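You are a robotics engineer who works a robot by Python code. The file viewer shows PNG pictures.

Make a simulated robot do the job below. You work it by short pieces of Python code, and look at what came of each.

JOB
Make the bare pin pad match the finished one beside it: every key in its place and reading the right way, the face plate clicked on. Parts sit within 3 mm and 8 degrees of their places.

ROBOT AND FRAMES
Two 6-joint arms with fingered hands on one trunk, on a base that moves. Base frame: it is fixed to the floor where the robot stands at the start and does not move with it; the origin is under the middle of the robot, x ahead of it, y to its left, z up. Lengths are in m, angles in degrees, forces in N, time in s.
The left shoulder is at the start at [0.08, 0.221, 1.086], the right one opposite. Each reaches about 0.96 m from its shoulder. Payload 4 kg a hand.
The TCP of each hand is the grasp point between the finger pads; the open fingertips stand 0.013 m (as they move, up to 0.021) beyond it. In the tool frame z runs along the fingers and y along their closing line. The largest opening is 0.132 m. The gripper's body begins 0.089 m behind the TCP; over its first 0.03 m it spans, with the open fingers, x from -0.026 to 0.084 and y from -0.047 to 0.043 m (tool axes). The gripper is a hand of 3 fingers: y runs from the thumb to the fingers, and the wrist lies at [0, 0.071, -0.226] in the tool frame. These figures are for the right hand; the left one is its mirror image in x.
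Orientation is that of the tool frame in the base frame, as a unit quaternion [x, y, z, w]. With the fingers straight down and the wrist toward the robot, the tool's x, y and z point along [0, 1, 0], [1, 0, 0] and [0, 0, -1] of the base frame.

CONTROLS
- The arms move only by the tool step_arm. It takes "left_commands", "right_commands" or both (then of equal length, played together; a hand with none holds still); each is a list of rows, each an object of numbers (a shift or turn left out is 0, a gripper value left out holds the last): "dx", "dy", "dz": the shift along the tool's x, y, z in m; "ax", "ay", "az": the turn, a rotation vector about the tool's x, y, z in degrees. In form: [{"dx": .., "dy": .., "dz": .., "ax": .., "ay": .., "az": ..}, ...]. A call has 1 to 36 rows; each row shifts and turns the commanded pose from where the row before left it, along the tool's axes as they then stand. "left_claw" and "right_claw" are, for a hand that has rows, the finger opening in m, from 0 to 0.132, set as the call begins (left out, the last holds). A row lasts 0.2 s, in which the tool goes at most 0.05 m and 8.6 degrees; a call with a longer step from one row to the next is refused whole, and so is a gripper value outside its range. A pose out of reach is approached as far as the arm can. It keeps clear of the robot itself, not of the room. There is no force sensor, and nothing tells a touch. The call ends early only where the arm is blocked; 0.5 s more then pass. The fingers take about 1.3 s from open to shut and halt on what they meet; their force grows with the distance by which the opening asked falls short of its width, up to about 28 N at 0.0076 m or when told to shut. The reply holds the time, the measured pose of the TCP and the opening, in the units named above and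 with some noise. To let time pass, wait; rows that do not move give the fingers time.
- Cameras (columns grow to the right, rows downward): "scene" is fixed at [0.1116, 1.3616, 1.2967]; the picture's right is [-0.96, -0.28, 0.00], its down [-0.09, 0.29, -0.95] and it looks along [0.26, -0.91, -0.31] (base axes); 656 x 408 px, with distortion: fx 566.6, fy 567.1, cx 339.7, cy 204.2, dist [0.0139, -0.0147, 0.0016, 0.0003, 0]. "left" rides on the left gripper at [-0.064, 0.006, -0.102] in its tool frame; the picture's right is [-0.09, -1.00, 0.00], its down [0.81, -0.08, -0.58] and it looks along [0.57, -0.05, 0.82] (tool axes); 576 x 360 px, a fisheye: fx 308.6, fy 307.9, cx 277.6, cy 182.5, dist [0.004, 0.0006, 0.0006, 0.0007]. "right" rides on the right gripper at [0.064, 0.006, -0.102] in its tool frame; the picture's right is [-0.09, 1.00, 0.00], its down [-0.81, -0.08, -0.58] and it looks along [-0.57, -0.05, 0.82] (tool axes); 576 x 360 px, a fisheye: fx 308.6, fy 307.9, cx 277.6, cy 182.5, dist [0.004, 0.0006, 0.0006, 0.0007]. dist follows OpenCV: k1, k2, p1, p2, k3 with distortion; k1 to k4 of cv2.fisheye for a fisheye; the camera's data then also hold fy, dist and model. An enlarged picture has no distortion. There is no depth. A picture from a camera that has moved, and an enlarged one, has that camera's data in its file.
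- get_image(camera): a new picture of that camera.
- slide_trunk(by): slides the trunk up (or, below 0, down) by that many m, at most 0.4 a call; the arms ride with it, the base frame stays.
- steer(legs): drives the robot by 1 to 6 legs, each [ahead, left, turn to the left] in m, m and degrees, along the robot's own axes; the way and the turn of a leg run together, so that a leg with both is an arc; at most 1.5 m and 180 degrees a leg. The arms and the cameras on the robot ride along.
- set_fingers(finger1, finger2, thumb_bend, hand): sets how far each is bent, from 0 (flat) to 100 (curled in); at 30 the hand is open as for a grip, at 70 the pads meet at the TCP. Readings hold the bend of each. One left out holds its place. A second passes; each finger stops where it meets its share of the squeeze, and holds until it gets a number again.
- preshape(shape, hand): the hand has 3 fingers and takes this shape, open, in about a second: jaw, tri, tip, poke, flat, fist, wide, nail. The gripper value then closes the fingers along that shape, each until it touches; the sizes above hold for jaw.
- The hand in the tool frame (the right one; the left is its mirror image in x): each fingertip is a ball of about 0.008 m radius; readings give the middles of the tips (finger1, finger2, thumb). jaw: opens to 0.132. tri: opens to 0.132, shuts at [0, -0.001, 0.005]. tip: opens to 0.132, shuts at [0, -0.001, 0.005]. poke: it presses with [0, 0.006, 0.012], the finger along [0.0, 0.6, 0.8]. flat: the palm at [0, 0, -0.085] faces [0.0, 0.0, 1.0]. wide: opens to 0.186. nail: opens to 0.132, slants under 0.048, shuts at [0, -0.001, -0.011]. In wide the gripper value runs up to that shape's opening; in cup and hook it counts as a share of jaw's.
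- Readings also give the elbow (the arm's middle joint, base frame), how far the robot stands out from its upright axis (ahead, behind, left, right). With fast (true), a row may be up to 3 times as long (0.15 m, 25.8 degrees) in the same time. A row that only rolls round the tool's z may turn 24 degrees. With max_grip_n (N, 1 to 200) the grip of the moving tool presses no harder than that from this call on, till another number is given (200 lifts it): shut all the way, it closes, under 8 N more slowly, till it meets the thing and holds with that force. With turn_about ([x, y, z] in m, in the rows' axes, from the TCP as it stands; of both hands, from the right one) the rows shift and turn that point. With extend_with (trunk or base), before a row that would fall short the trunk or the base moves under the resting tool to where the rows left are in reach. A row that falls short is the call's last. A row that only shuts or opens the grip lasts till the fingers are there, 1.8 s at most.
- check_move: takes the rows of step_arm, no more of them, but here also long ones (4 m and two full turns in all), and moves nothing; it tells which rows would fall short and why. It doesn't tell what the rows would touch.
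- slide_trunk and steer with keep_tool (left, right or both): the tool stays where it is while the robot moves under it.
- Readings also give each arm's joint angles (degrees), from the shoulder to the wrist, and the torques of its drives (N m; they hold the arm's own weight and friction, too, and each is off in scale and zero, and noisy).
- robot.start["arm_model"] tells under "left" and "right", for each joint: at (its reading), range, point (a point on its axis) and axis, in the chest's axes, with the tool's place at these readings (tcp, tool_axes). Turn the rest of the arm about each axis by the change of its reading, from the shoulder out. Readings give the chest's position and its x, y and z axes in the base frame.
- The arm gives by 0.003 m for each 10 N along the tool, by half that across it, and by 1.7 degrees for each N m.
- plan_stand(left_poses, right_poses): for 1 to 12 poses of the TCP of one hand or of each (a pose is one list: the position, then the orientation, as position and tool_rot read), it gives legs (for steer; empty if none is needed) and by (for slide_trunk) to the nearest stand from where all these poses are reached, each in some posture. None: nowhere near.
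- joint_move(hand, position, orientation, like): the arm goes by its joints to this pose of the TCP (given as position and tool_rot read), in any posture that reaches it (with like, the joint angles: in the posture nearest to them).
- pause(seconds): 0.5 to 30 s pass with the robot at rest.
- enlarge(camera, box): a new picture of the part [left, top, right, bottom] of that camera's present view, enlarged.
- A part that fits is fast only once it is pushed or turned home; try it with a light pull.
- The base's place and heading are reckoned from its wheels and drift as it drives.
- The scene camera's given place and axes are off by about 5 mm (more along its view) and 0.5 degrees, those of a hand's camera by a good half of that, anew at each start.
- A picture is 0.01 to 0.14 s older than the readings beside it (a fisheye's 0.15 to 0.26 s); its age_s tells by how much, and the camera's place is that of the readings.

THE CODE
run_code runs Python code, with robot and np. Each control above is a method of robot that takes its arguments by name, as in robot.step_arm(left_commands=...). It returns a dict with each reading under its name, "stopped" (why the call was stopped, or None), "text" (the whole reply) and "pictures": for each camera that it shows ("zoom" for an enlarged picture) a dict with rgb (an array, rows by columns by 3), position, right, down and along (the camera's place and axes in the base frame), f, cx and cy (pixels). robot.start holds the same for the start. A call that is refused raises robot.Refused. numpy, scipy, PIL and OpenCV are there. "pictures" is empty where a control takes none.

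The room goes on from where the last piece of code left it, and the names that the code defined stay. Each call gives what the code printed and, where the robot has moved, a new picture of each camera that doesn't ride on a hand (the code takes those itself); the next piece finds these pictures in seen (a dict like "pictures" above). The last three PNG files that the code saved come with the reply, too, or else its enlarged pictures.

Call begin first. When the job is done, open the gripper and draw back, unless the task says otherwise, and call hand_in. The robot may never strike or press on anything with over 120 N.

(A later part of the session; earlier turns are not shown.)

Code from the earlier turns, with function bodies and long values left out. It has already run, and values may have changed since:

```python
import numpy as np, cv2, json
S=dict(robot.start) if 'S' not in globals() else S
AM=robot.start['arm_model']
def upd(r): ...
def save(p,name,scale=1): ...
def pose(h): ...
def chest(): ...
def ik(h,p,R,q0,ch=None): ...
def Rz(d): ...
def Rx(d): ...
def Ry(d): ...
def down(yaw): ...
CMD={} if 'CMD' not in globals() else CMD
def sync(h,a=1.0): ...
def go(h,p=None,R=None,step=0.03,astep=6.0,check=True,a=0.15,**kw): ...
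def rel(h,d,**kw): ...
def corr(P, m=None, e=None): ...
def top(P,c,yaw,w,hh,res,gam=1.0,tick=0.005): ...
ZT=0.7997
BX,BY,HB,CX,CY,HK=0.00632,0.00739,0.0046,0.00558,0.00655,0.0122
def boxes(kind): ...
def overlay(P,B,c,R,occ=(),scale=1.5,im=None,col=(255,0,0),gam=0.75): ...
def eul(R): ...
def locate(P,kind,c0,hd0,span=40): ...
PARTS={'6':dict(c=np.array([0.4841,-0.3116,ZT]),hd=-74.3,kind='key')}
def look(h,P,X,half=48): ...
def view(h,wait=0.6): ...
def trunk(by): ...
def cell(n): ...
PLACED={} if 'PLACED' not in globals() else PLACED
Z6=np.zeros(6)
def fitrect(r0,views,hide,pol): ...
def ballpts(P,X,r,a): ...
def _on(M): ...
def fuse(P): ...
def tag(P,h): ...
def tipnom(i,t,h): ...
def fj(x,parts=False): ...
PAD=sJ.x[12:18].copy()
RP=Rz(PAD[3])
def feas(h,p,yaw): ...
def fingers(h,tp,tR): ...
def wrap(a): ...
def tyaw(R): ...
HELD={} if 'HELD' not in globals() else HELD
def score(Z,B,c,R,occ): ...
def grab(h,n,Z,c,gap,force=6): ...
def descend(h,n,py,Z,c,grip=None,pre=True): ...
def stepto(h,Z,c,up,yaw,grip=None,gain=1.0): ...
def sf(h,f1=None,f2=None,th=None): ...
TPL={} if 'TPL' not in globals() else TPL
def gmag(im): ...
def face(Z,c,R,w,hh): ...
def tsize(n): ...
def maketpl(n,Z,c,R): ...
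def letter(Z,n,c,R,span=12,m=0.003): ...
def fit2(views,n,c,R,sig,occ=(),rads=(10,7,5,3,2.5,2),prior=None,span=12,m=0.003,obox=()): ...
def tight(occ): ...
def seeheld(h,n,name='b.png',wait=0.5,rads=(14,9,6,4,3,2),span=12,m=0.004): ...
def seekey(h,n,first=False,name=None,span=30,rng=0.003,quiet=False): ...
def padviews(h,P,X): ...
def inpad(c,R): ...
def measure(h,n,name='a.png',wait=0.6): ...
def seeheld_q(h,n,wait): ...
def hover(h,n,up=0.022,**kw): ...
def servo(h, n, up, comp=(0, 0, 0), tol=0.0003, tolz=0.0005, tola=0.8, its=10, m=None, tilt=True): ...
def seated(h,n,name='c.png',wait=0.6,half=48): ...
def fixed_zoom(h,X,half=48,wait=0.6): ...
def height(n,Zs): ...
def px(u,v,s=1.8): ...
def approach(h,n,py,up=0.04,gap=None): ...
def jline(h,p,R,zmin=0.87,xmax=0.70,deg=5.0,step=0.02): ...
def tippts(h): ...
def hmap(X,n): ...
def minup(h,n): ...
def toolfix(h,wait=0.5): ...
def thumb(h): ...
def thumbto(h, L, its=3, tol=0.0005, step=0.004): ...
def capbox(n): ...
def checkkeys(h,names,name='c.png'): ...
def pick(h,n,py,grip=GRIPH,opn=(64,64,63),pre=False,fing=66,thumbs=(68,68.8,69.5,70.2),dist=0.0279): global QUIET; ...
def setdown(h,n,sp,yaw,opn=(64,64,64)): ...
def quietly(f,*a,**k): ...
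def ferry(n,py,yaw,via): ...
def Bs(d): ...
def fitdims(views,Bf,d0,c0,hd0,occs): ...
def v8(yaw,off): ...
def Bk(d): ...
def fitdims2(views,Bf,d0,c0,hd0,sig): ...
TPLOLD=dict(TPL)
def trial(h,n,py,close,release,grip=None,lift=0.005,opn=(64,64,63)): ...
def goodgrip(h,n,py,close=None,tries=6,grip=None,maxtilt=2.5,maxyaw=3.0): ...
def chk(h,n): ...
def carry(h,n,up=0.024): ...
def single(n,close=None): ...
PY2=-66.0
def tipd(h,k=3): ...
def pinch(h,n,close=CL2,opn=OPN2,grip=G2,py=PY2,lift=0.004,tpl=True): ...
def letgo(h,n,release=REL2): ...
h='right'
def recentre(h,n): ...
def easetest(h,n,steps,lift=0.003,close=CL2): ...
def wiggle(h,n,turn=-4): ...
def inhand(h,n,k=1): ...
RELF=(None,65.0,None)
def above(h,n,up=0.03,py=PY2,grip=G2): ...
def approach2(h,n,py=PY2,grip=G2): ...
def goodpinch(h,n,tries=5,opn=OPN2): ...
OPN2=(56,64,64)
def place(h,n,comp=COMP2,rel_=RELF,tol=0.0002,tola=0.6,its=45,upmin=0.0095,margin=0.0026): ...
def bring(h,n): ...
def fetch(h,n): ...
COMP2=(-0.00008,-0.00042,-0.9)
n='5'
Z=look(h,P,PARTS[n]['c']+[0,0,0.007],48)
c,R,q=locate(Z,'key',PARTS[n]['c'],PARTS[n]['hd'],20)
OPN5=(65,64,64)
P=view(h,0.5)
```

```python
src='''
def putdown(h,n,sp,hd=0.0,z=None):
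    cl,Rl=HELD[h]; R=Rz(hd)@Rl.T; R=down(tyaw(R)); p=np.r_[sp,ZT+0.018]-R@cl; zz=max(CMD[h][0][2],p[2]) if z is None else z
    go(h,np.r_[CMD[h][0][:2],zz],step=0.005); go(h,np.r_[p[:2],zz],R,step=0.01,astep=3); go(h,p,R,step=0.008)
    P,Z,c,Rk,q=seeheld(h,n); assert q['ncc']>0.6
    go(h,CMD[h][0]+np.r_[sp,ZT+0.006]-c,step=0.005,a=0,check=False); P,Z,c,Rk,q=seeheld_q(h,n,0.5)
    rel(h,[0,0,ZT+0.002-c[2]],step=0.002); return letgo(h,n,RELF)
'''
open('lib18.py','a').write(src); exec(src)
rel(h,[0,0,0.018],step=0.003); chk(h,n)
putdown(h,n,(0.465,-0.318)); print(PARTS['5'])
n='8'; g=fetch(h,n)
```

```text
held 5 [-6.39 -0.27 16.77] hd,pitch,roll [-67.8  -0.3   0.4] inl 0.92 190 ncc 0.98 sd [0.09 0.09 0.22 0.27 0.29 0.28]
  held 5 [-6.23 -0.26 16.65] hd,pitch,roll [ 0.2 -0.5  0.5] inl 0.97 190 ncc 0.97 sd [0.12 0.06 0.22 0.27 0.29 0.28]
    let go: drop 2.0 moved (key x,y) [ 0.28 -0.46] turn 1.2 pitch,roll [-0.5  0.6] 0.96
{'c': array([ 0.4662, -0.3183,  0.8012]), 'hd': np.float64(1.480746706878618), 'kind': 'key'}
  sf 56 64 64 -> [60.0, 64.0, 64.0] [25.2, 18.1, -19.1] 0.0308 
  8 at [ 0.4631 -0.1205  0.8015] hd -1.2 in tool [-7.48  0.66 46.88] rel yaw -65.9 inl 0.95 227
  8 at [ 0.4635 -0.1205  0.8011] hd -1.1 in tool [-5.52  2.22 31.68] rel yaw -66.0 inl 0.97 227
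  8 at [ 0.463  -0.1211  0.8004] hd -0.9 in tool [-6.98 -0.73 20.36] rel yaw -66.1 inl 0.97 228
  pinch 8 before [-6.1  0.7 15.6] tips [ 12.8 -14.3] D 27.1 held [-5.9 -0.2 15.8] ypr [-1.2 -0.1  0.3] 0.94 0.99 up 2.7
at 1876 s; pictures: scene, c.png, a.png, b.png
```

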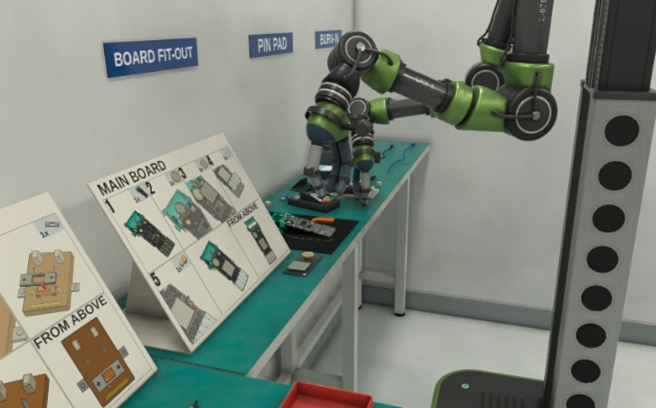

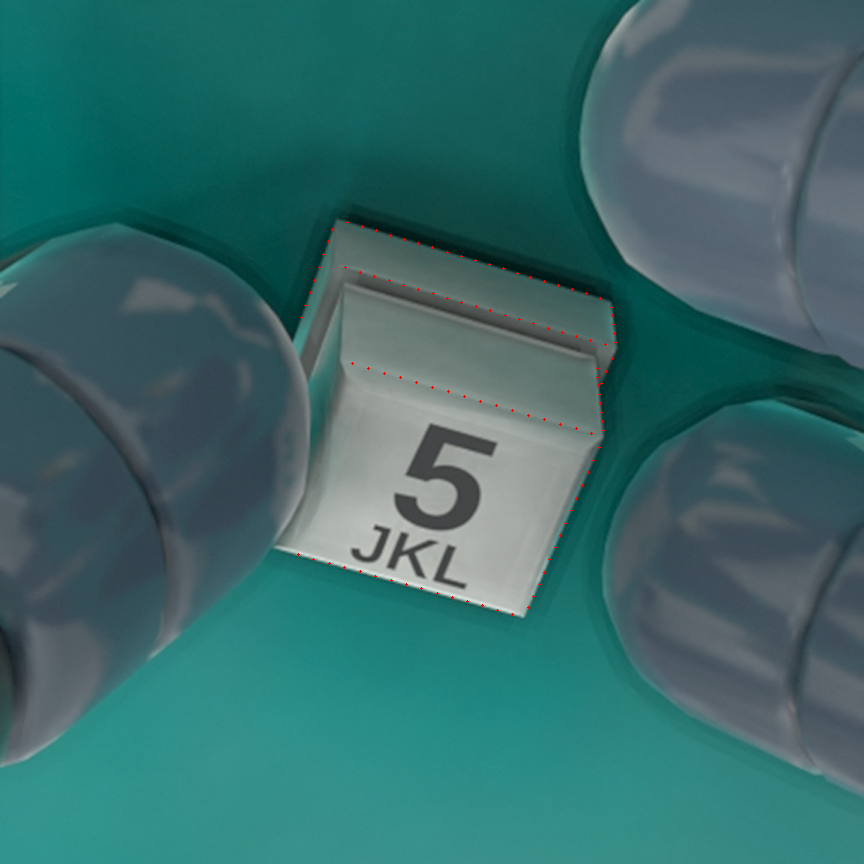

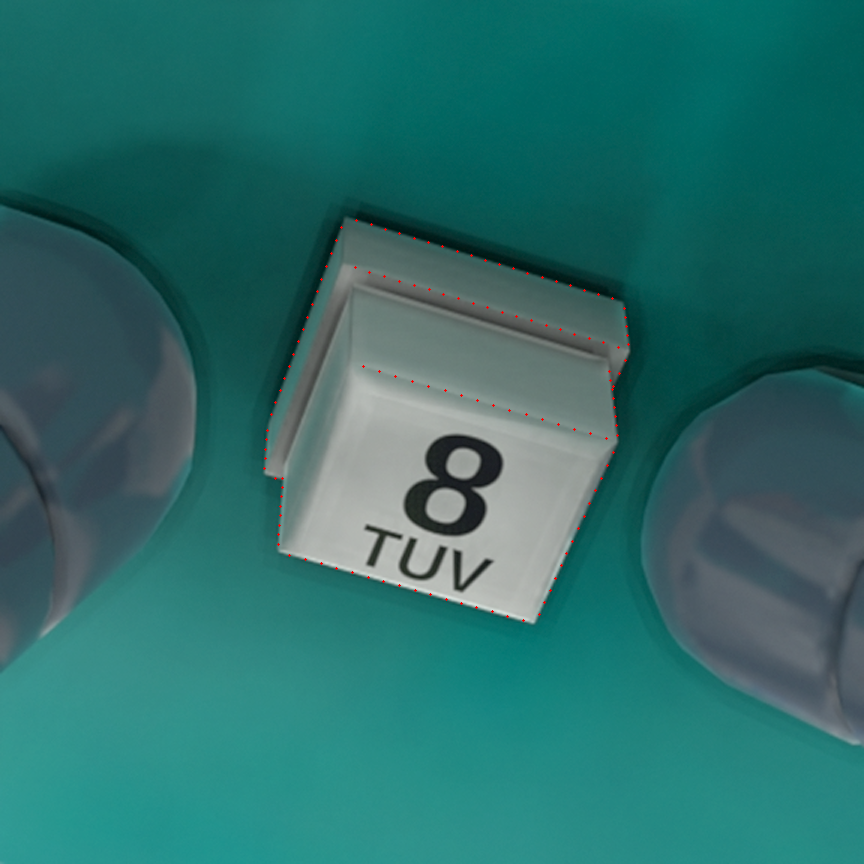

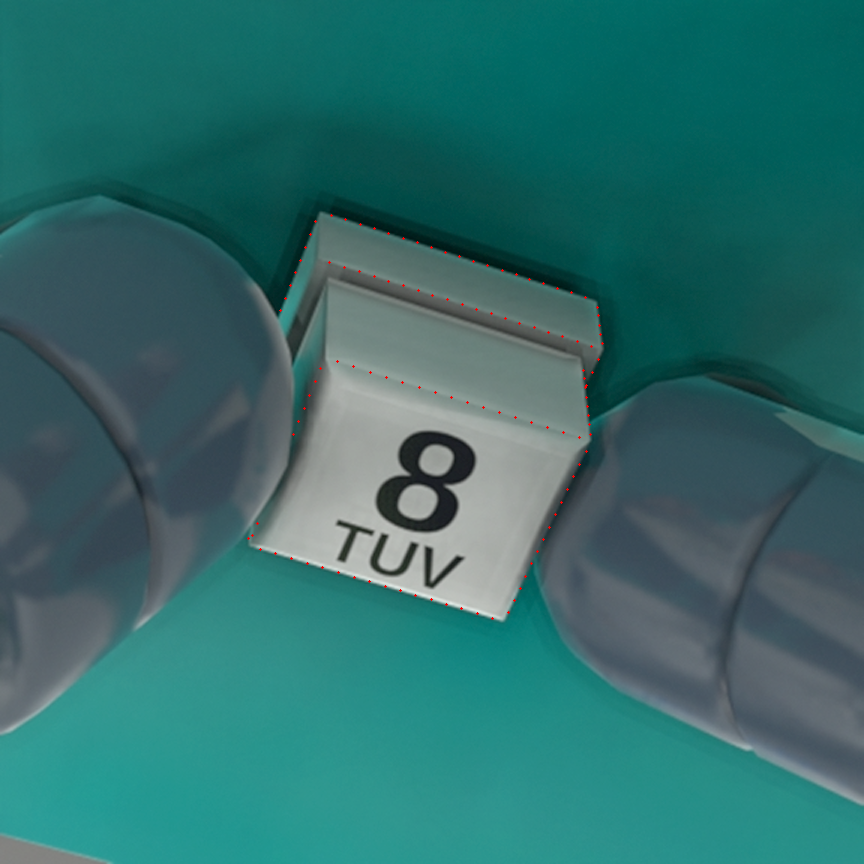

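```python
bring(h,n); m=measure(h,n); m,ok=servo(h,n,0.0175,COMP2,tol=0.0009,tolz=0.0012,tola=1.0,m=m)
for i in range(3): m=measure(h,n)
```

```text
held 8 [-5.89 -0.21 15.79] hd,pitch,roll [-2.3  0.   0.3] inl 0.94 203 ncc 0.99 sd [0.11 0.06 0.21 0.25 0.28 0.26]
  held 8 [-5.87 -0.23 15.83] hd,pitch,roll [-1.6 -0.   0.1] inl 0.93 202 ncc 0.99 sd [0.12 0.06 0.22 0.25 0.29 0.27]
  8 off cell [-0.55 -0.06 24.7 ] ypr [-0.1 -0.2  0.1] | key [-5.9 -0.2 15.8] 0.92 0.99 | pad 0.94 336 [0.04 0.09 0.1 ] [0.1 0.6 0. ]
  8 off cell [-0.06  1.13 17.32] ypr [-0.7 -0.1  0.1] | key [-5.9 -0.2 15.8] 0.88 0.98 | pad 0.96 326 [0.03 0.07 0.09] [ 0.2  1.5 -0.1]
  8 off cell [-0.05  1.13 17.31] ypr [-0.7 -0.1  0.1] | key [-5.8 -0.2 15.8] 0.88 0.98 | pad 0.96 326 [0.03 0.07 0.09] [ 0.2  1.5 -0.1]
  8 off cell [-0.04  1.13 17.31] ypr [-0.7 -0.1  0.1] | key [-5.8 -0.2 15.8] 0.89 0.98 | pad 0.96 326 [0.03 0.08 0.09] [ 0.2  1.5 -0.1]
  8 off cell [-0.03  1.11 17.31] ypr [-0.8 -0.1  0.2] | key [-5.9 -0.2 15.8] 0.89 0.98 | pad 0.95 326 [0.03 0.08 0.09] [ 0.2  1.6 -0.1]
at 1888 s; pictures: scene, b.png, a.png
```

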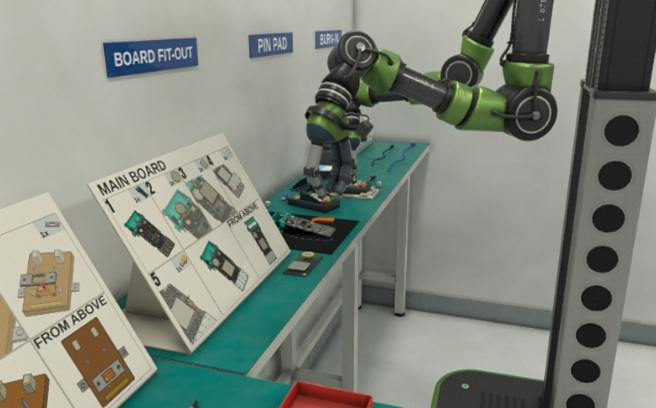

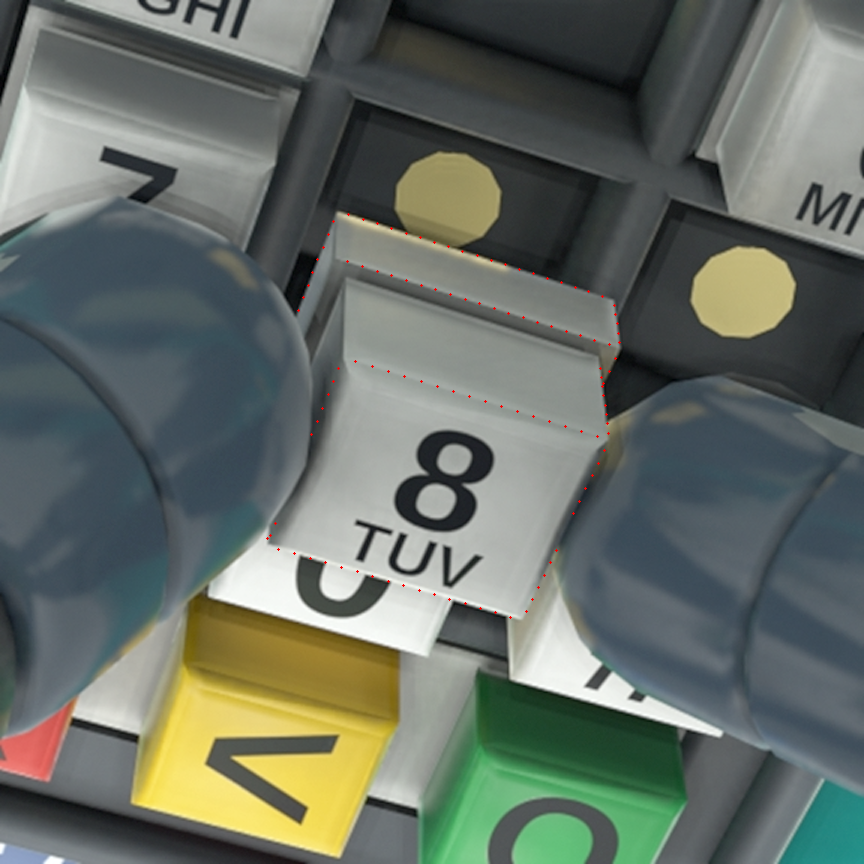

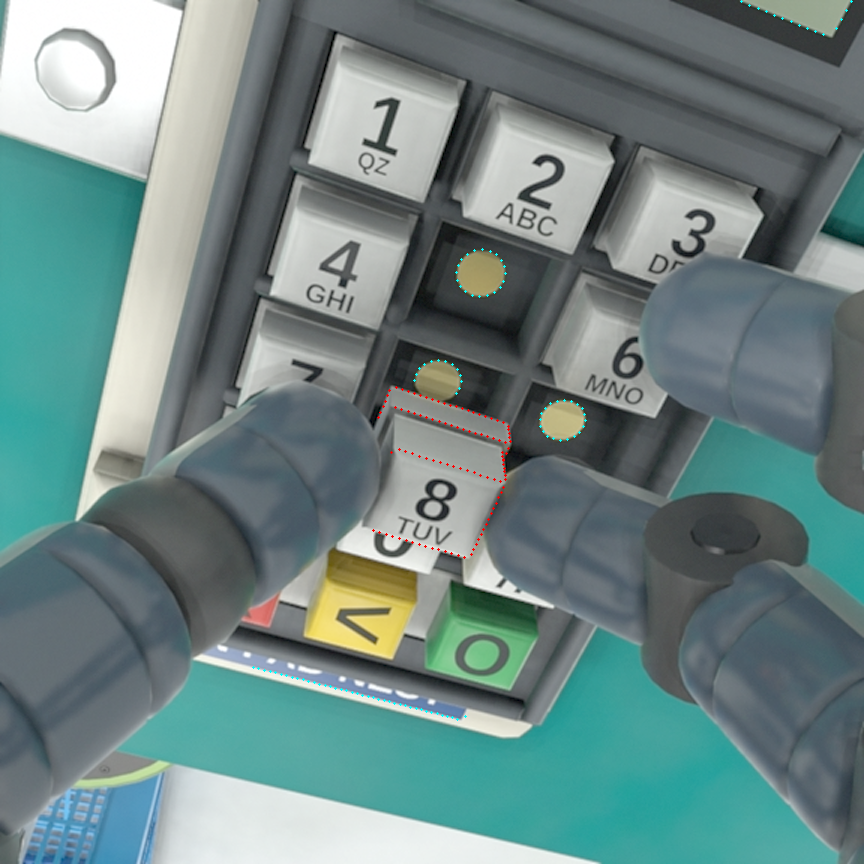

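```python
Z=place(h,n,comp=COMP2,margin=0.0023,tol=0.00018)
```

```text
8 off cell [-0.06  0.82 21.92] ypr [-0.2 -0.2  0.2] | key [-6.  -0.2 16. ] 0.86 0.99 | pad 0.95 346 [0.04 0.08 0.09] [ 0.1  0.1 -0.3]
  8 off cell [-0.31 -1.21 16.94] ypr [-0.7 -0.2 -0.4] | key [-5.9 -0.2 15.9] 0.88 0.99 | pad 0.95 299 [0.03 0.08 0.1 ] [-0.3  1.5 -0. ]
  8 off cell [ 0.33  0.6  16.39] ypr [-0.8 -0.2 -0.2] | key [-5.9 -0.2 15.9] 0.9 0.98 | pad 0.95 324 [0.03 0.07 0.09] [-0.   0.9 -0.4]
  8 off cell [-0.69  0.08 15.66] ypr [-0.8 -0.2 -0.2] | key [-5.9 -0.2 15.8] 0.9 0.99 | pad 0.96 315 [0.03 0.07 0.09] [-0.2  0.7 -0. ]
  8 off cell [ 0.24  0.25 13.93] ypr [-0.8 -0.2 -0.3] | key [-5.9 -0.2 15.9] 0.9 0.98 | pad 0.96 315 [0.03 0.07 0.09] [-0.5  1.   0.5]
  8 off cell [ 0.19  0.1  12.37] ypr [-0.8 -0.2 -0.2] | key [-5.9 -0.2 15.9] 0.89 0.98 | pad 0.93 314 [0.03 0.07 0.09] [-0.3  0.7 -0.4]
  8 off cell [ 1.59 -0.41 13.26] ypr [ 0.3 -0.4 -4.6] | key [-4.9  1.7 15.9] 0.31 0.17 | pad 0.95 309 [0.03 0.07 0.09] [-0.2  0.6  0.3]
Traceback (most recent call last):
  File "code125", line 1, in <module>
    Z=place(h,n,comp=COMP2,margin=0.0023,tol=0.00018)
AssertionError
at 1896 s; pictures: scene, b.png, a.png
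```

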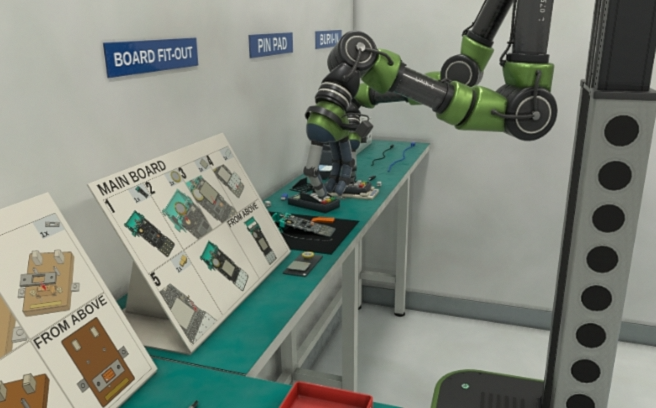

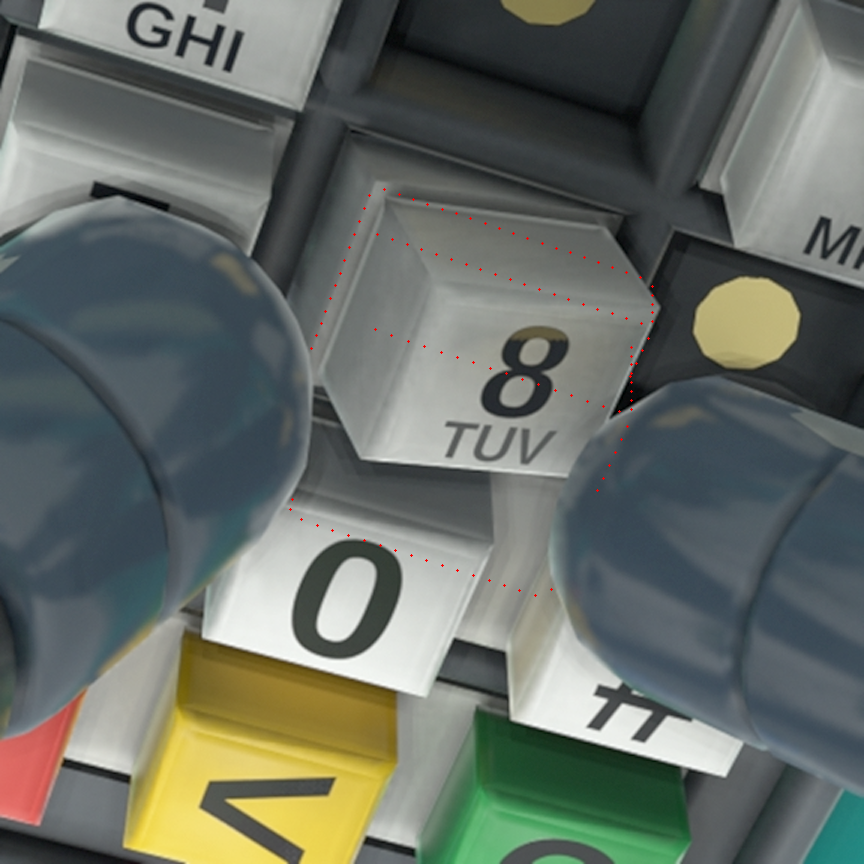

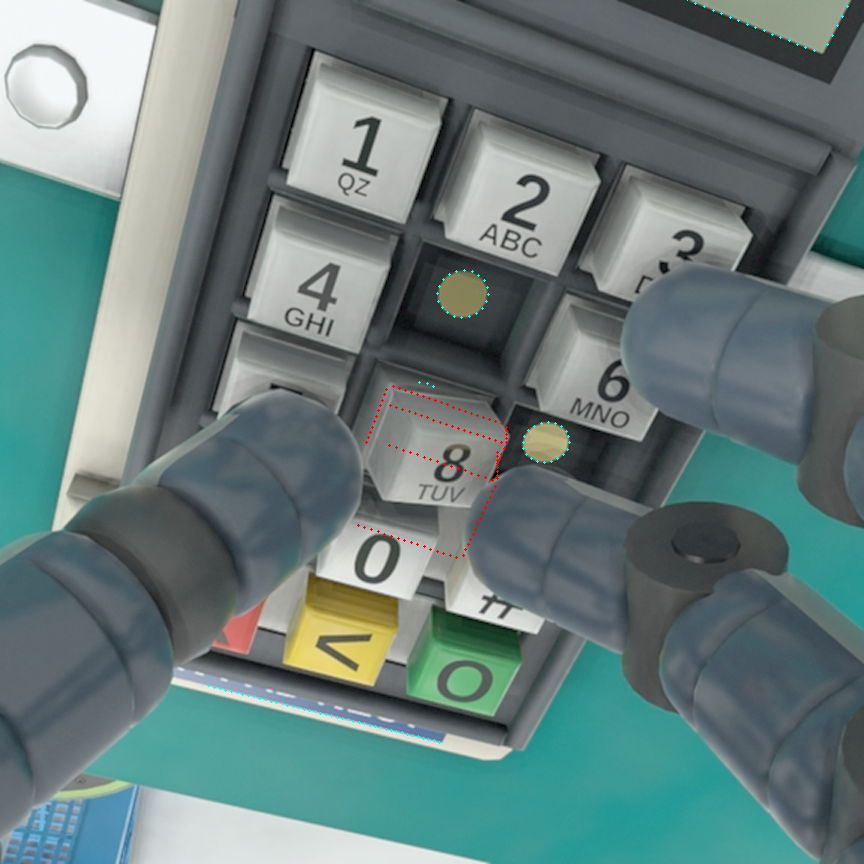

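```python
rel(h,[0,0,0.012],step=0.004); sf(h,50,50,55); upd(robot.pause(seconds=1.0))
c0=PAD[:3]+RP@cell('8')
Z1,qp=fixed_zoom(h,c0+[0,0,0.009]); print(qp)
rel(h,[-0.02,-0.03,0.005],step=0.01); Z2,qp=fixed_zoom(h,c0+[0,0,0.009]); print(qp)
B=boxes('key'); best=None
for roll in (12,18,24,30):
  for dz in (0.002,0.004):
    R0=RP@Rx(roll); c,R,q=fit2([Z1,Z2],'8',c0+RP@np.array([0,0.0005,dz]),R0,np.array([.002,.002,.002,10,10,5]),rads=(10,7,5,3,2),span=8,m=0.004)
    lp,Rp=inpad(c,R); print(roll,dz,np.round(lp*1e3,2),np.round(eul(Rp),1),q['inl'],q['ncc'])
    if best is None or q['inl']+q['ncc']>best[0]: best=(q['inl']+q['ncc'],c,R)
_,c,R=best; save(overlay(Z1,B,c,R),'a.png'); save(overlay(Z2,B,c,R),'b.png'); W8=inpad(c,R)
```

```text
sf 50 50 55 -> [50.0, 62.0, 59.0] [40.5, 20.5, -27.2] 0.0543 
{'inl': 0.86, 'n': 438, 'sd': array([0.04, 0.08, 0.1 ])}
{'inl': 0.77, 'n': 140, 'sd': array([0.1 , 0.12, 0.19])}
12 0.002 [-0.38  0.12  3.29] [-0.3  3.6 16.4] 0.47 0.9
12 0.004 [0.   0.87 3.19] [-0.5  1.1 20.5] 0.42 0.97
18 0.002 [0.01 0.89 3.06] [-0.4  0.5 20.8] 0.45 0.96
18 0.004 [0.02 0.9  3.14] [-0.5  0.7 20.8] 0.45 0.97
24 0.002 [0.03 0.91 3.01] [-0.4  0.2 21. ] 0.46 0.94
24 0.004 [0.04 0.91 3.04] [-0.4  0.3 20.9] 0.45 0.95
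30 0.002 [0.09 1.26 3.14] [-0.7  0.  23. ] 0.44 0.83
30 0.004 [0.08 1.41 3.51] [-0.7  1.  23.4] 0.44 0.85
at 1902 s; pictures: scene, a.png, b.png
```

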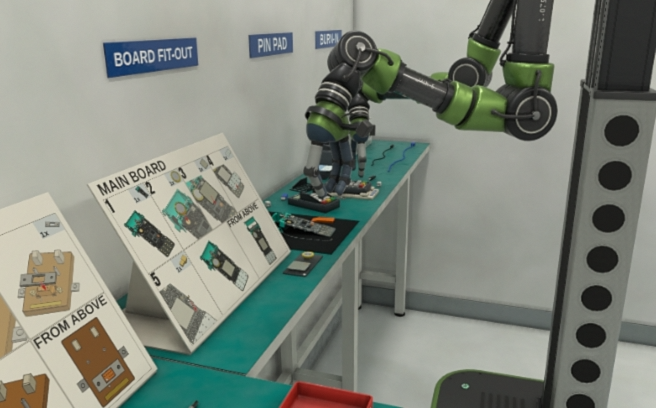

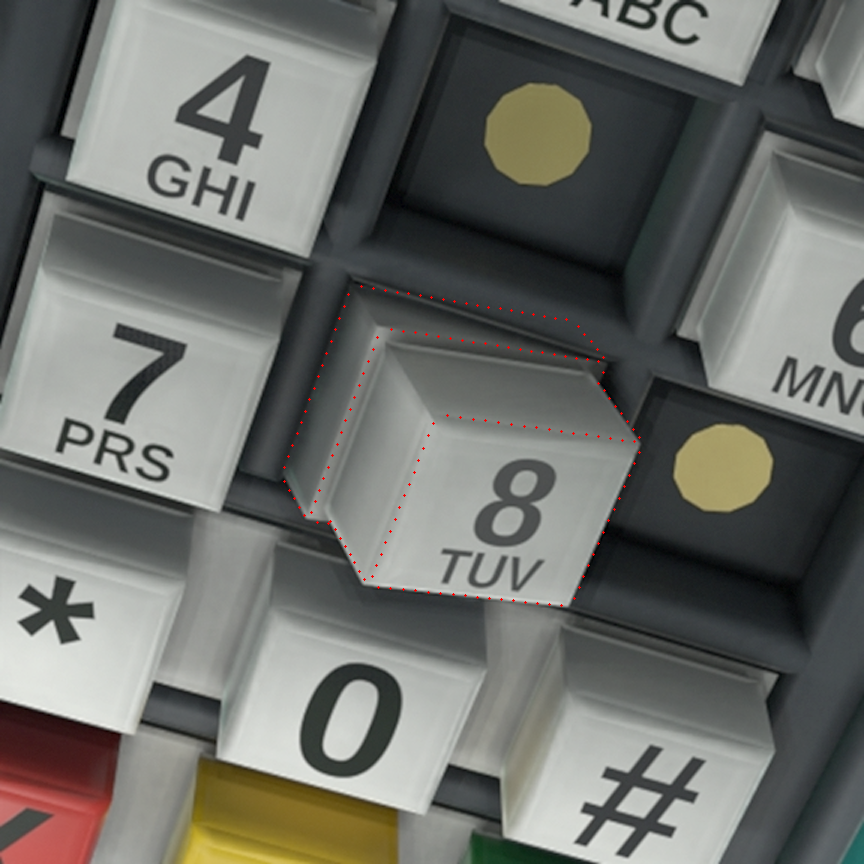

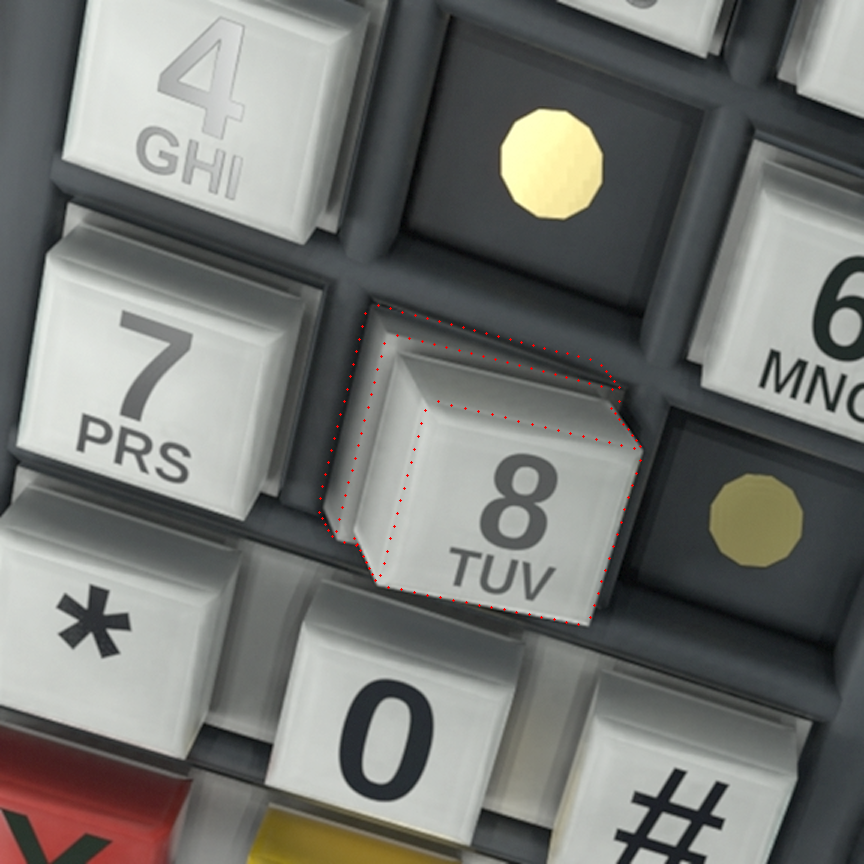

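```python
PLACED.setdefault('8',None)
for i in range(5):
    sf(h,35,35,69)
    b=S[h+'_bend']
    if abs(b[0]-35)<1.5 and abs(b[1]-35)<1.5 and abs(b[2]-69)<1.5: break
upd(robot.pause(seconds=1.0))
R=down(-75); go(h,PAD[:3]+RP@np.array([0.001,0,0.036])-R@thumb(h),R,step=0.008)
Q,e=thumbto(h,(0.001,0.0,0.0305),tol=0.0007); Q,e=thumbto(h,(0.0008,0.0,0.028),tol=0.0006)
Z=corr(look(h,Q,c0+[0,0,0.012],48),Z6,e); save((255*(Z['rgb']/255.)**0.7),'a.png',1.5)
```

```text
sf 35 35 69 -> [40.0, 39.0, 64.0] [58.4, 58.4, -22.2] 0.0657 
  sf 35 35 69 -> [35.0, 35.0, 69.0] [64.6, 65.7, -11.2] 0.0619 
  thumb at [ 1.4  0.6 30.1] cmd-meas z -0.5
  thumb at [ 1.3  0.2 27.9] cmd-meas z -0.4
at 1911 s; pictures: scene, a.png
```

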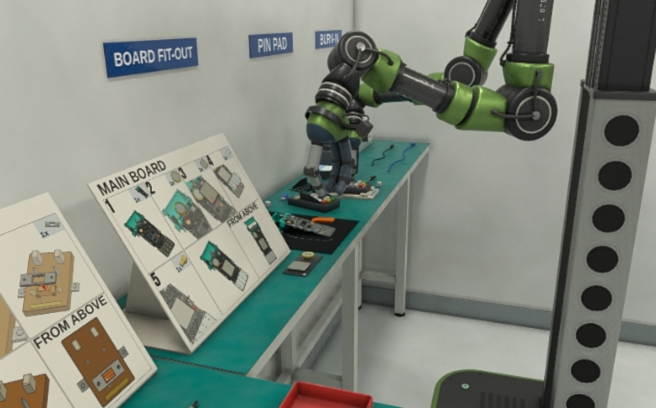

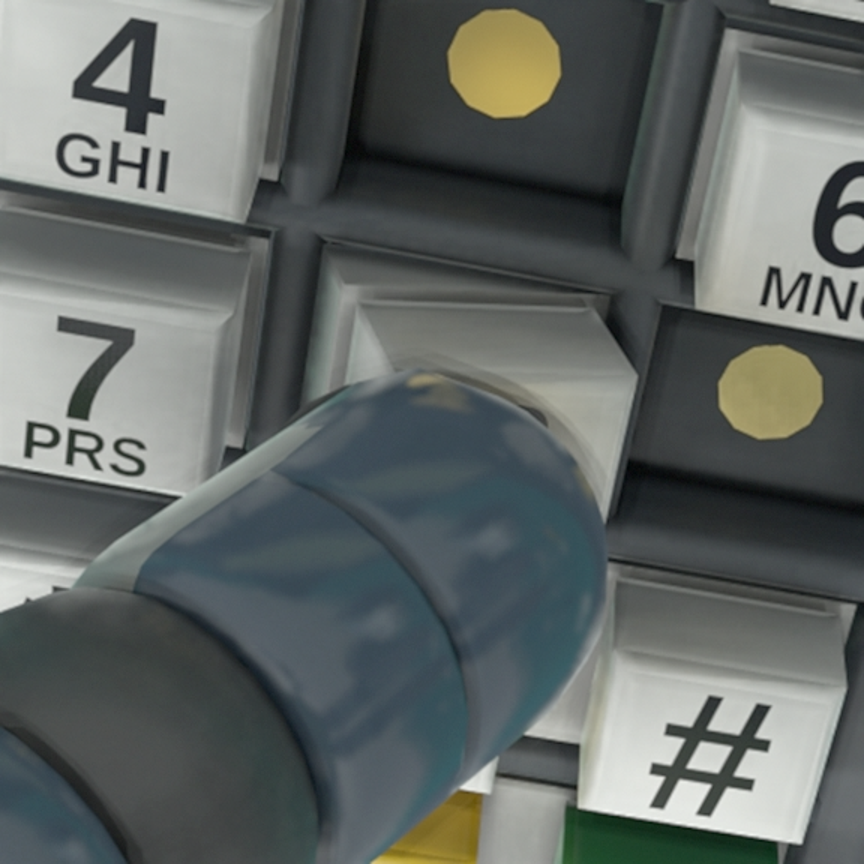

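```python
ims=[]
for L in [(0.001,0.0007,0.0265),(0.001,0.0017,0.0253)]:
    Q,e=thumbto(h,L,its=1,tol=0.0004,step=0.001)
    Z=corr(look(h,Q,c0+[0,0,0.012],48),Z6,e); ims.append((255*(Z['rgb']/255.)**0.7))
save(np.hstack(ims),'a.png',1.2); print(S[h+'_fingertips'][2])
```

```text
thumb at [ 1.8 -1.6 27.2] cmd-meas z -1.1
  thumb at [ 1.1 -1.8 26.6] cmd-meas z -2.1
[-0.0001, -0.0081, 0.0045]
at 1916 s; pictures: scene, a.png
```

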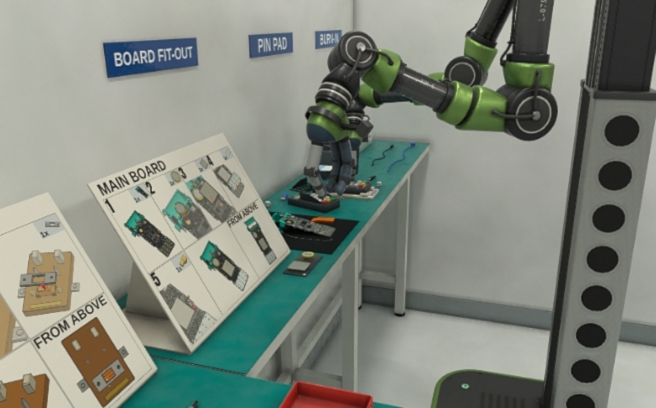

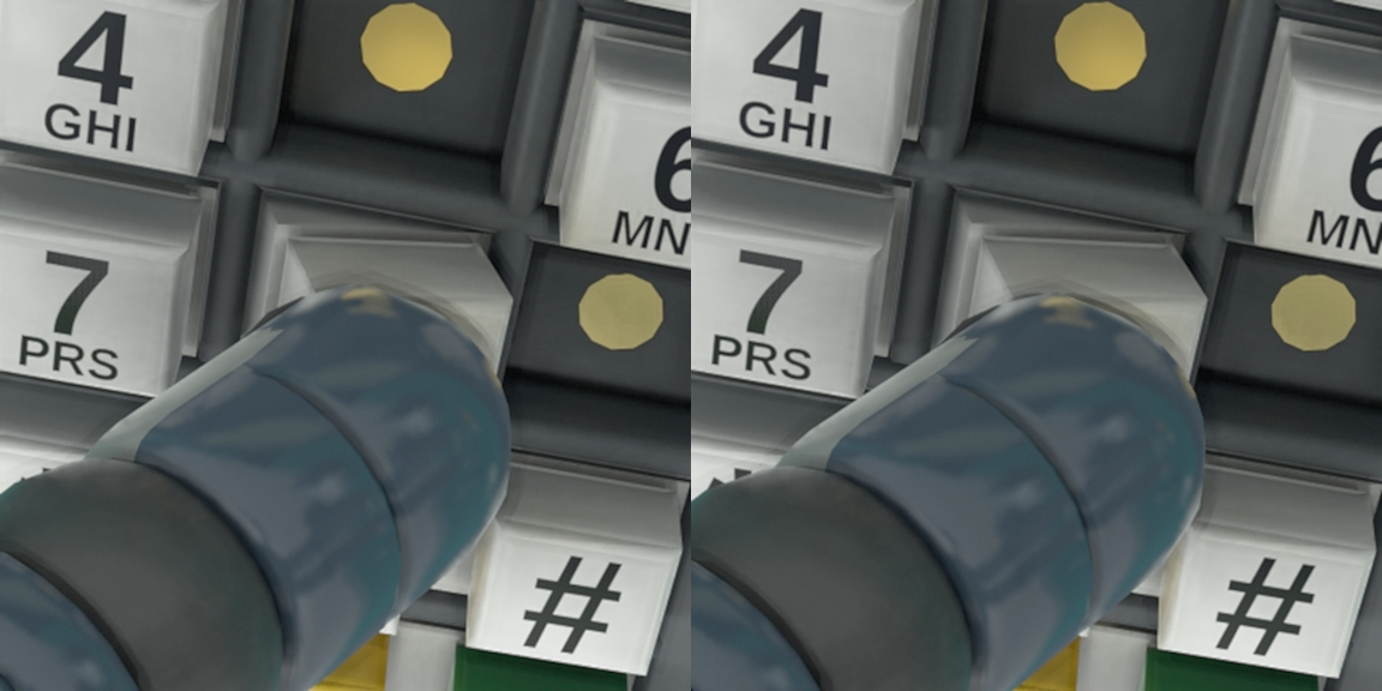

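```python
ims=[]
for i in range(2):
    rel(h,RP@np.array([0,0.0018,0]),step=0.0009); Q,e=thumbto(h,(0,0,0),its=0)
    Z=corr(look(h,Q,c0+[0,0,0.012],48),Z6,e); ims.append((255*(Z['rgb']/255.)**0.7)); print(S[h+'_fingertips'][2])
save(np.hstack(ims),'a.png',1.2)
```

```text
thumb at [ 0.4  4.8 25.1] cmd-meas z -0.5
[0.0005, -0.0102, 0.0045]
  thumb at [ 0.   5.7 25. ] cmd-meas z -0.4
[0.0006, -0.011, 0.0055]
at 1919 s; pictures: scene, a.png
```

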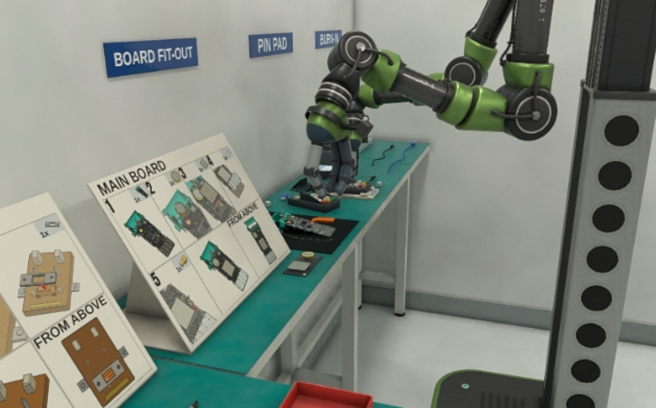

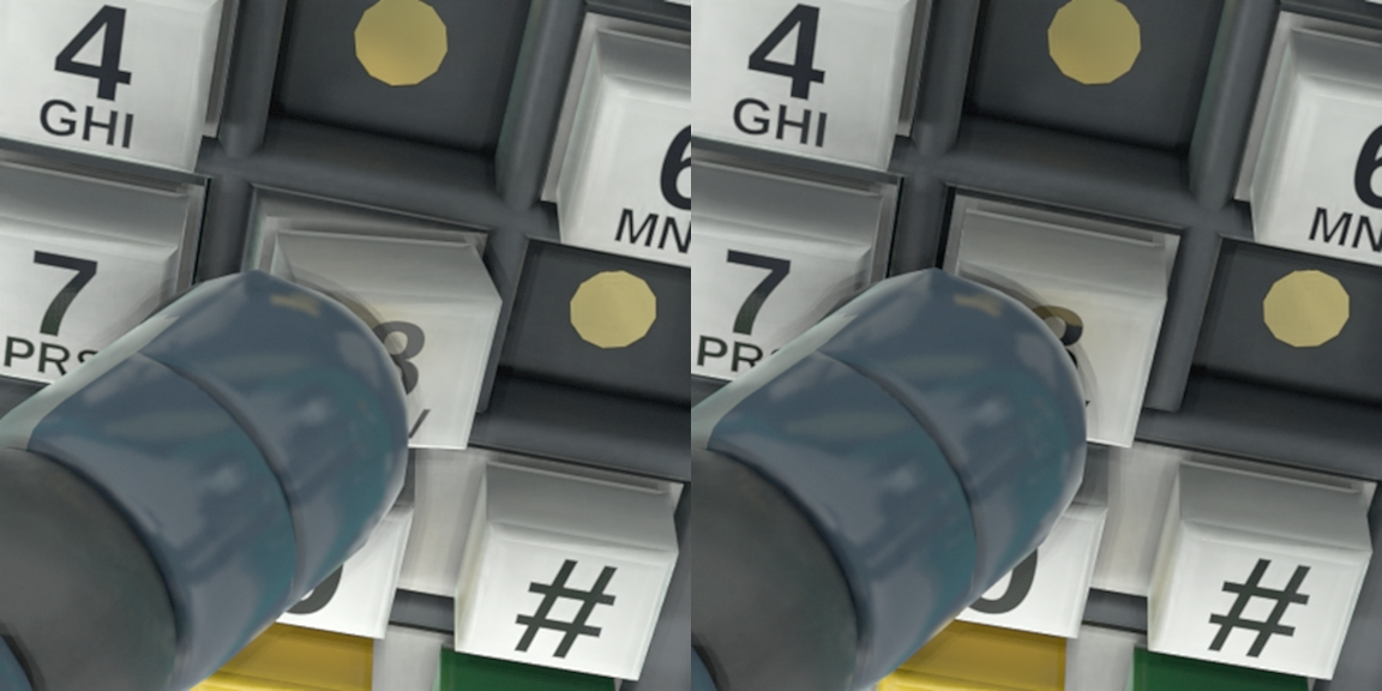

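```python
rel(h,[0,0,0.016],step=0.004)
for i in range(4):
    sf(h,50,50,50)
    if np.abs(np.array(S[h+'_bend'])-50).max()<1.5: break
go(h,PAD[:3]+RP@np.array([0.004,0,0.045]),down(-91.4),step=0.01)
for k in ('6','7'):
    if k in TPLOLD: TPL[k]=TPLOLD[k]
checkkeys(h,['1','2','3','4','6','7','8','S','C'],'a.png')
```

```text
sf 50 50 50 -> [45.0, 44.0, 61.0] [48.3, 50.4, -24.2] 0.0595 
  sf 50 50 50 -> [50.0, 49.0, 50.0] [42.5, 43.1, -41.6] 0.0696 
  1 off [-0.02  0.1 ] yaw 0.0 ncc 0.97
  2 off [-0.02  0.2 ] yaw -0.5 ncc 0.97
  3 off [0.01 0.19] yaw 0.2 ncc 0.98
  4 off [-0.05  0.12] yaw 0.0 ncc 0.98
  6 off [-0.01  0.11] yaw 0.5 ncc 0.95
  7 off [-0.28  0.12] yaw 0.2 ncc 0.94
  8 off [-0.09 -0.14] yaw 0.2 ncc 0.97
  S off [-0.    0.19] yaw 0.2 ncc 0.90
  C off [-0.07  0.14] yaw 0.0 ncc 0.75
  pad 0.97 354
at 1925 s; pictures: scene, a.png
```

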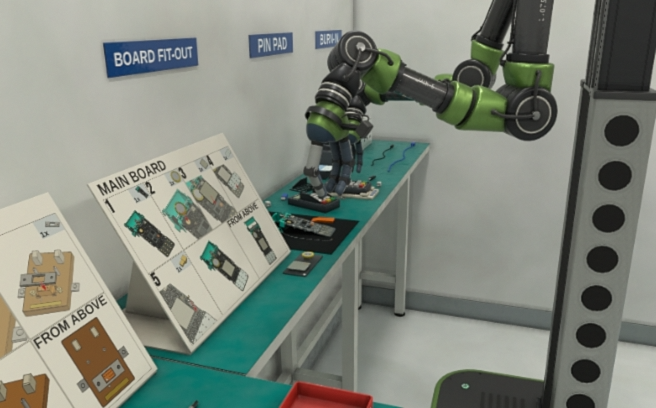

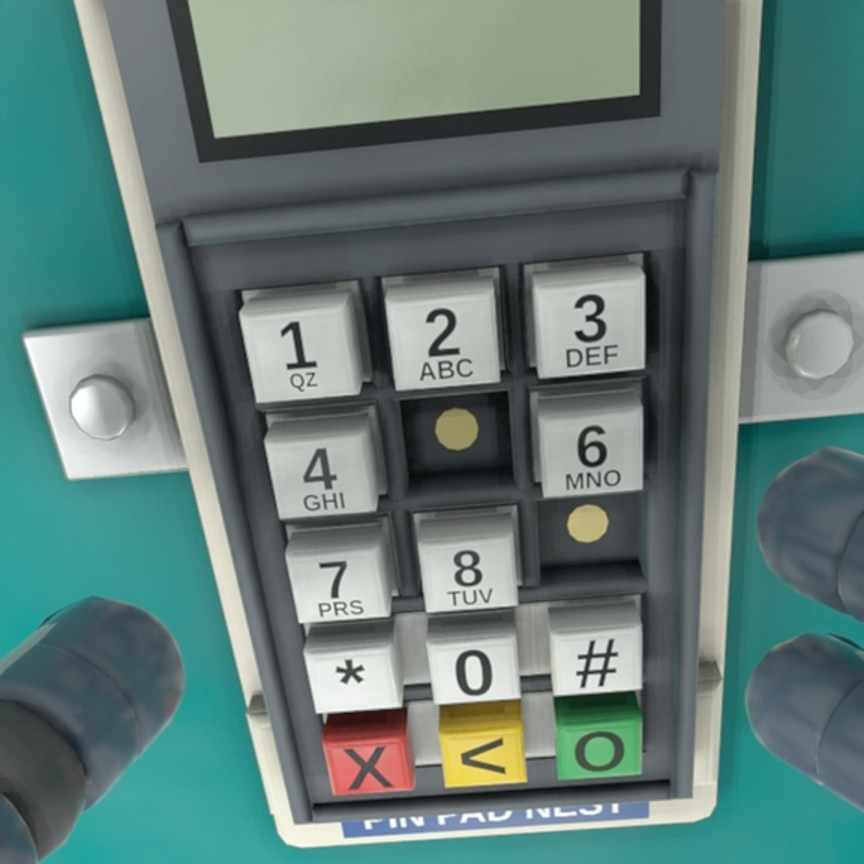

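```python
src='''
PC=np.array([-0.0061,0.0003,0.0046])
def leanR(hv,th):
    # hand for a pinch across the y axis of a (virtual) key of heading hv, leaned by th about the pinch line, away from the camera side
    return Rz(hv)@Ry(-th)@down(PY2)
def handpts():
    box=np.array([[x,y,z] for x in (-0.026,0.084) for y in (-0.047,0.043) for z in (-0.089,-0.119)])
    wr=np.array([[0.055*np.cos(a),0.071+0.055*np.sin(a),z] for a in np.arange(8)*np.pi/4 for z in (-0.18,-0.28)])
    return box,wr
'''
open('lib19.py','w').write(src); exec(src)
v=PARTS['9']; print(v); box,wr=handpts()
c_,C_=chest()
for th in (25,30,35,40,45):
    R=leanR(v['hd']+90,th); p=np.r_[v['c'][:2],ZT+0.011]-R@PC
    print(th,'z axis',R[:,2],'max x box %.3f wrist %.3f'%((p+box@R.T)[:,0].max(),(p+wr@R.T)[:,0].max()),'min z box %.3f'%(p+box@R.T)[:,2].min())
    for dz in (0,-0.05,-0.1,-0.15):
        q,e=ik(h,p,R,S[h+'_joint angles'],(c_+[0,0,dz],C_)); print('    chest',round(c_[2]+dz,2),np.round(q),round(e,4))
print(AM[h]['range'])
```

```text
{'c': array([ 0.7249, -0.0372,  0.8012]), 'hd': np.float64(-127.70938582473771), 'kind': 'key'}
25 z axis [ 0.3343 -0.2585 -0.9063] max x box 0.788 wrist 0.700 min z box 0.881
    chest 1.51 [-17.  44.   0.  12.  40. -25.  80.] 0.0254
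    chest 1.46 [-18.  44.   0.  21.  28. -34.  94.] 0.0
    chest 1.41 [-18.  36.   0.  46.  20. -49. 104.] 0.0
    chest 1.36 [-18.  33.   0.  58.  18. -59. 108.] 0.0
30 z axis [ 0.3956 -0.3058 -0.866 ] max x box 0.780 wrist 0.686 min z box 0.875
    chest 1.51 [-19.  43.   0.  12.  36. -21.  82.] 0.0221
    chest 1.46 [-19.  40.   0.  28.  20. -33.  99.] 0.0
    chest 1.41 [-19.  33.   0.  48.  15. -47. 106.] 0.0
    chest 1.36 [-19.  31.   0.  60.  13. -56. 109.] 0.0
35 z axis [ 0.4538 -0.3508 -0.8192] max x box 0.772 wrist 0.672 min z box 0.867
    chest 1.51 [-20.  43.   0.  12.  30. -17.  85.] 0.0204
    chest 1.46 [-21.  37.   0.  31.  13. -30. 104.] 0.0
    chest 1.41 [-21.  31.   0.  50.  10. -43. 108.] 0.0
    chest 1.36 [-21.  29.   0.  62.   8. -53. 110.] 0.0
40 z axis [ 0.5085 -0.3932 -0.766 ] max x box 0.764 wrist 0.658 min z box 0.860
    chest 1.51 [-22.  42.   0.  12.  22. -12.  92.] 0.0201
    chest 1.46 [-22.  36.   0.  32.   5. -27. 109.] 0.0
    chest 1.41 [-22.  30.   0.  51.   4. -40. 111.] 0.0
    chest 1.36 [-22.  28.   0.  63.   3. -50. 112.] 0.0
45 z axis [ 0.5594 -0.4325 -0.7071] max x box 0.757 wrist 0.645 min z box 0.852
    chest 1.51 [-23.  41.   0.  12.   6.  -8. 105.] 0.0215
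    chest 1.46 [-24.  35.   0.  31.  -5. -22. 117.] 0.0
    chest 1.41 [-24.  29.   0.  51.  -3. -36. 115.] 0.0
    chest 1.36 [-24.  26.   0.  63.  -3. -46. 114.] 0.0
[[-107.0, 107.0], [-66.0, 124.0], [0.0, 0.0], [2.0, 147.0], [-164.0, 164.0], [-115.0, 115.0], [-172.0, 172.0]]
at 1925 s; pictures: none, as the robot has not moved
```

```python
sync('left'); go('left',CMD['left'][0]+[0,0,0.11],step=0.03)
go(h,np.r_[0.55,-0.18,1.03],step=0.03); trunk(-0.11); print(S['chest position'],pose('left')[0],pose(h)[0],CMD[h][0],CMD['left'][0])
sf(h,*OPN2)
TH9=42; R=leanR(v['hd']+90,TH9); p=np.r_[v['c'][:2],ZT+0.011]-R@PC
go(h,p+[-0.05,0.0,0.10],R,step=0.02,astep=4); go(h,p+[-0.035,0,0.065],R,step=0.015)
P=view(h,0.7); save(P,'a.png',1.6); save(top(P,np.r_[0.70,-0.04,ZT],0,0.22,0.22,0.0003,tick=0.01),'b.png'); print(S[h+'_joint angles'])
```

```text
[0.0042, 0.001, 1.3988] [0.4025 0.4218 1.008 ] [ 0.5482 -0.1801  0.9212] [ 0.5491 -0.18    0.9206] [0.402  0.4217 1.0079]
  sf 56 64 64 -> [56.0, 58.0, 61.0] [30.7, 28.3, -25.3] 0.0421 
[-24.2, 20.7, 0.0, 77.6, -0.3, -56.0, 114.3]
at 1938 s; pictures: scene, a.png, b.png
```

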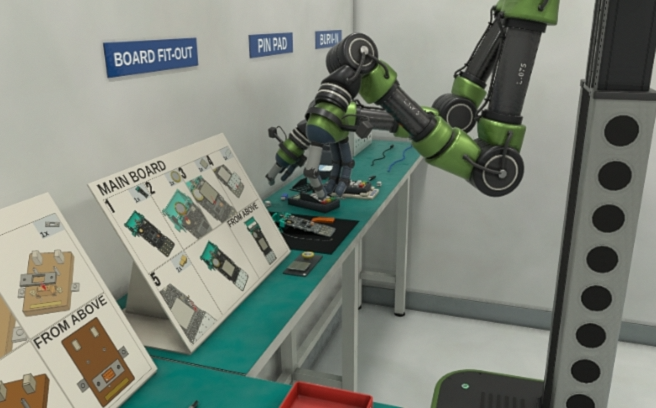

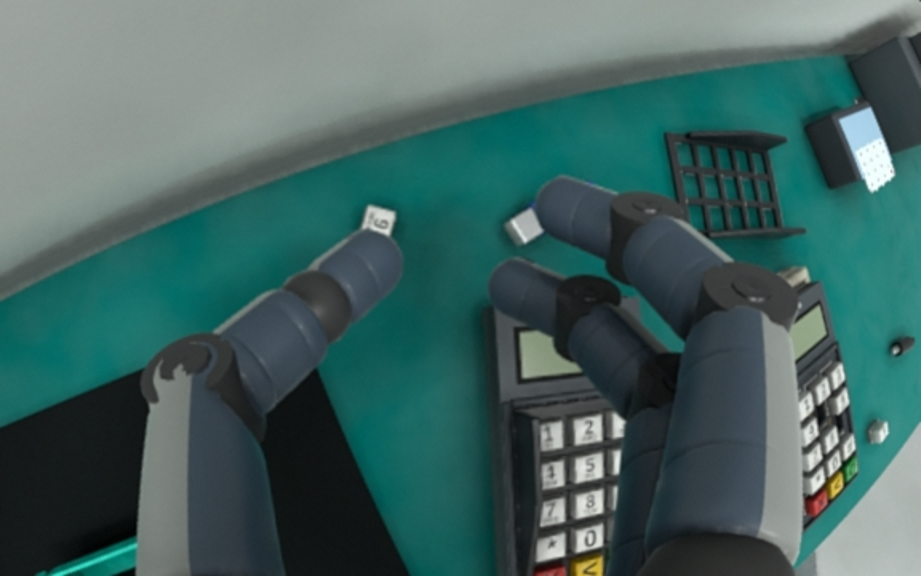

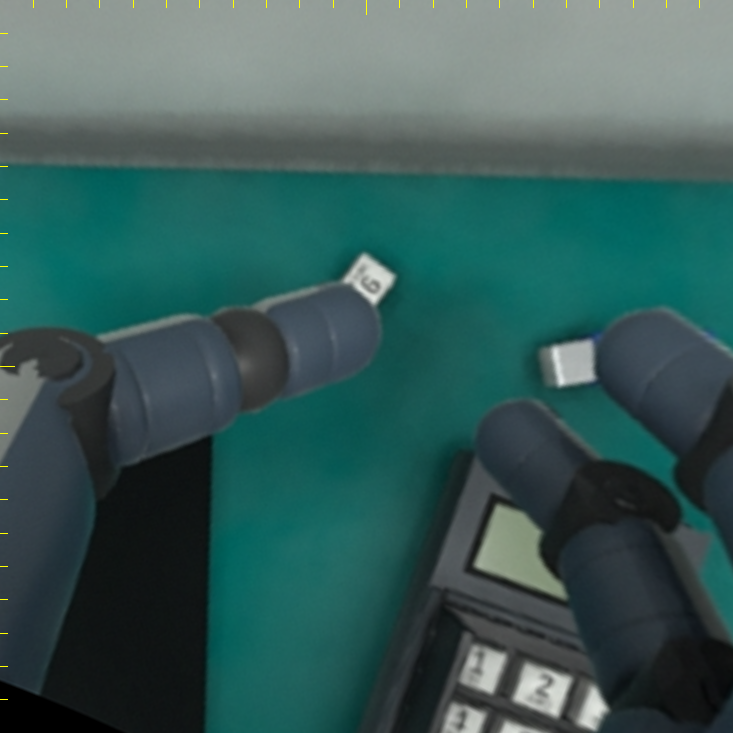

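```python
n='9'; sf(h,*OPN2)
go(h,p+[-0.008,0.004,0.03],R,step=0.008)
P=view(h,0.7); save(P,'c.png',1.6)
Z=look(h,P,v['c']+[0,0,0.007],48); c,Rk,q=locate(Z,'key',v['c'],v['hd'],20); print(c,eul(Rk),q,Z['position'])
save(overlay(Z,boxes('key'),c,Rk),'a.png'); save(top(Z,c+[0,0,HK],eul(Rk)[0],0.02,0.02,0.00004),'b.png')
```

```text
sf 56 64 64 -> [56.0, 63.0, 64.0] [30.7, 19.4, -20.0] 0.0372 
[ 0.7231 -0.0376  0.8012] [-127.7494   -0.        0.    ] (np.float64(0.98), 0.88) [ 0.7131 -0.0001  0.9669]
at 1942 s; pictures: scene, c.png, a.png, b.png
```

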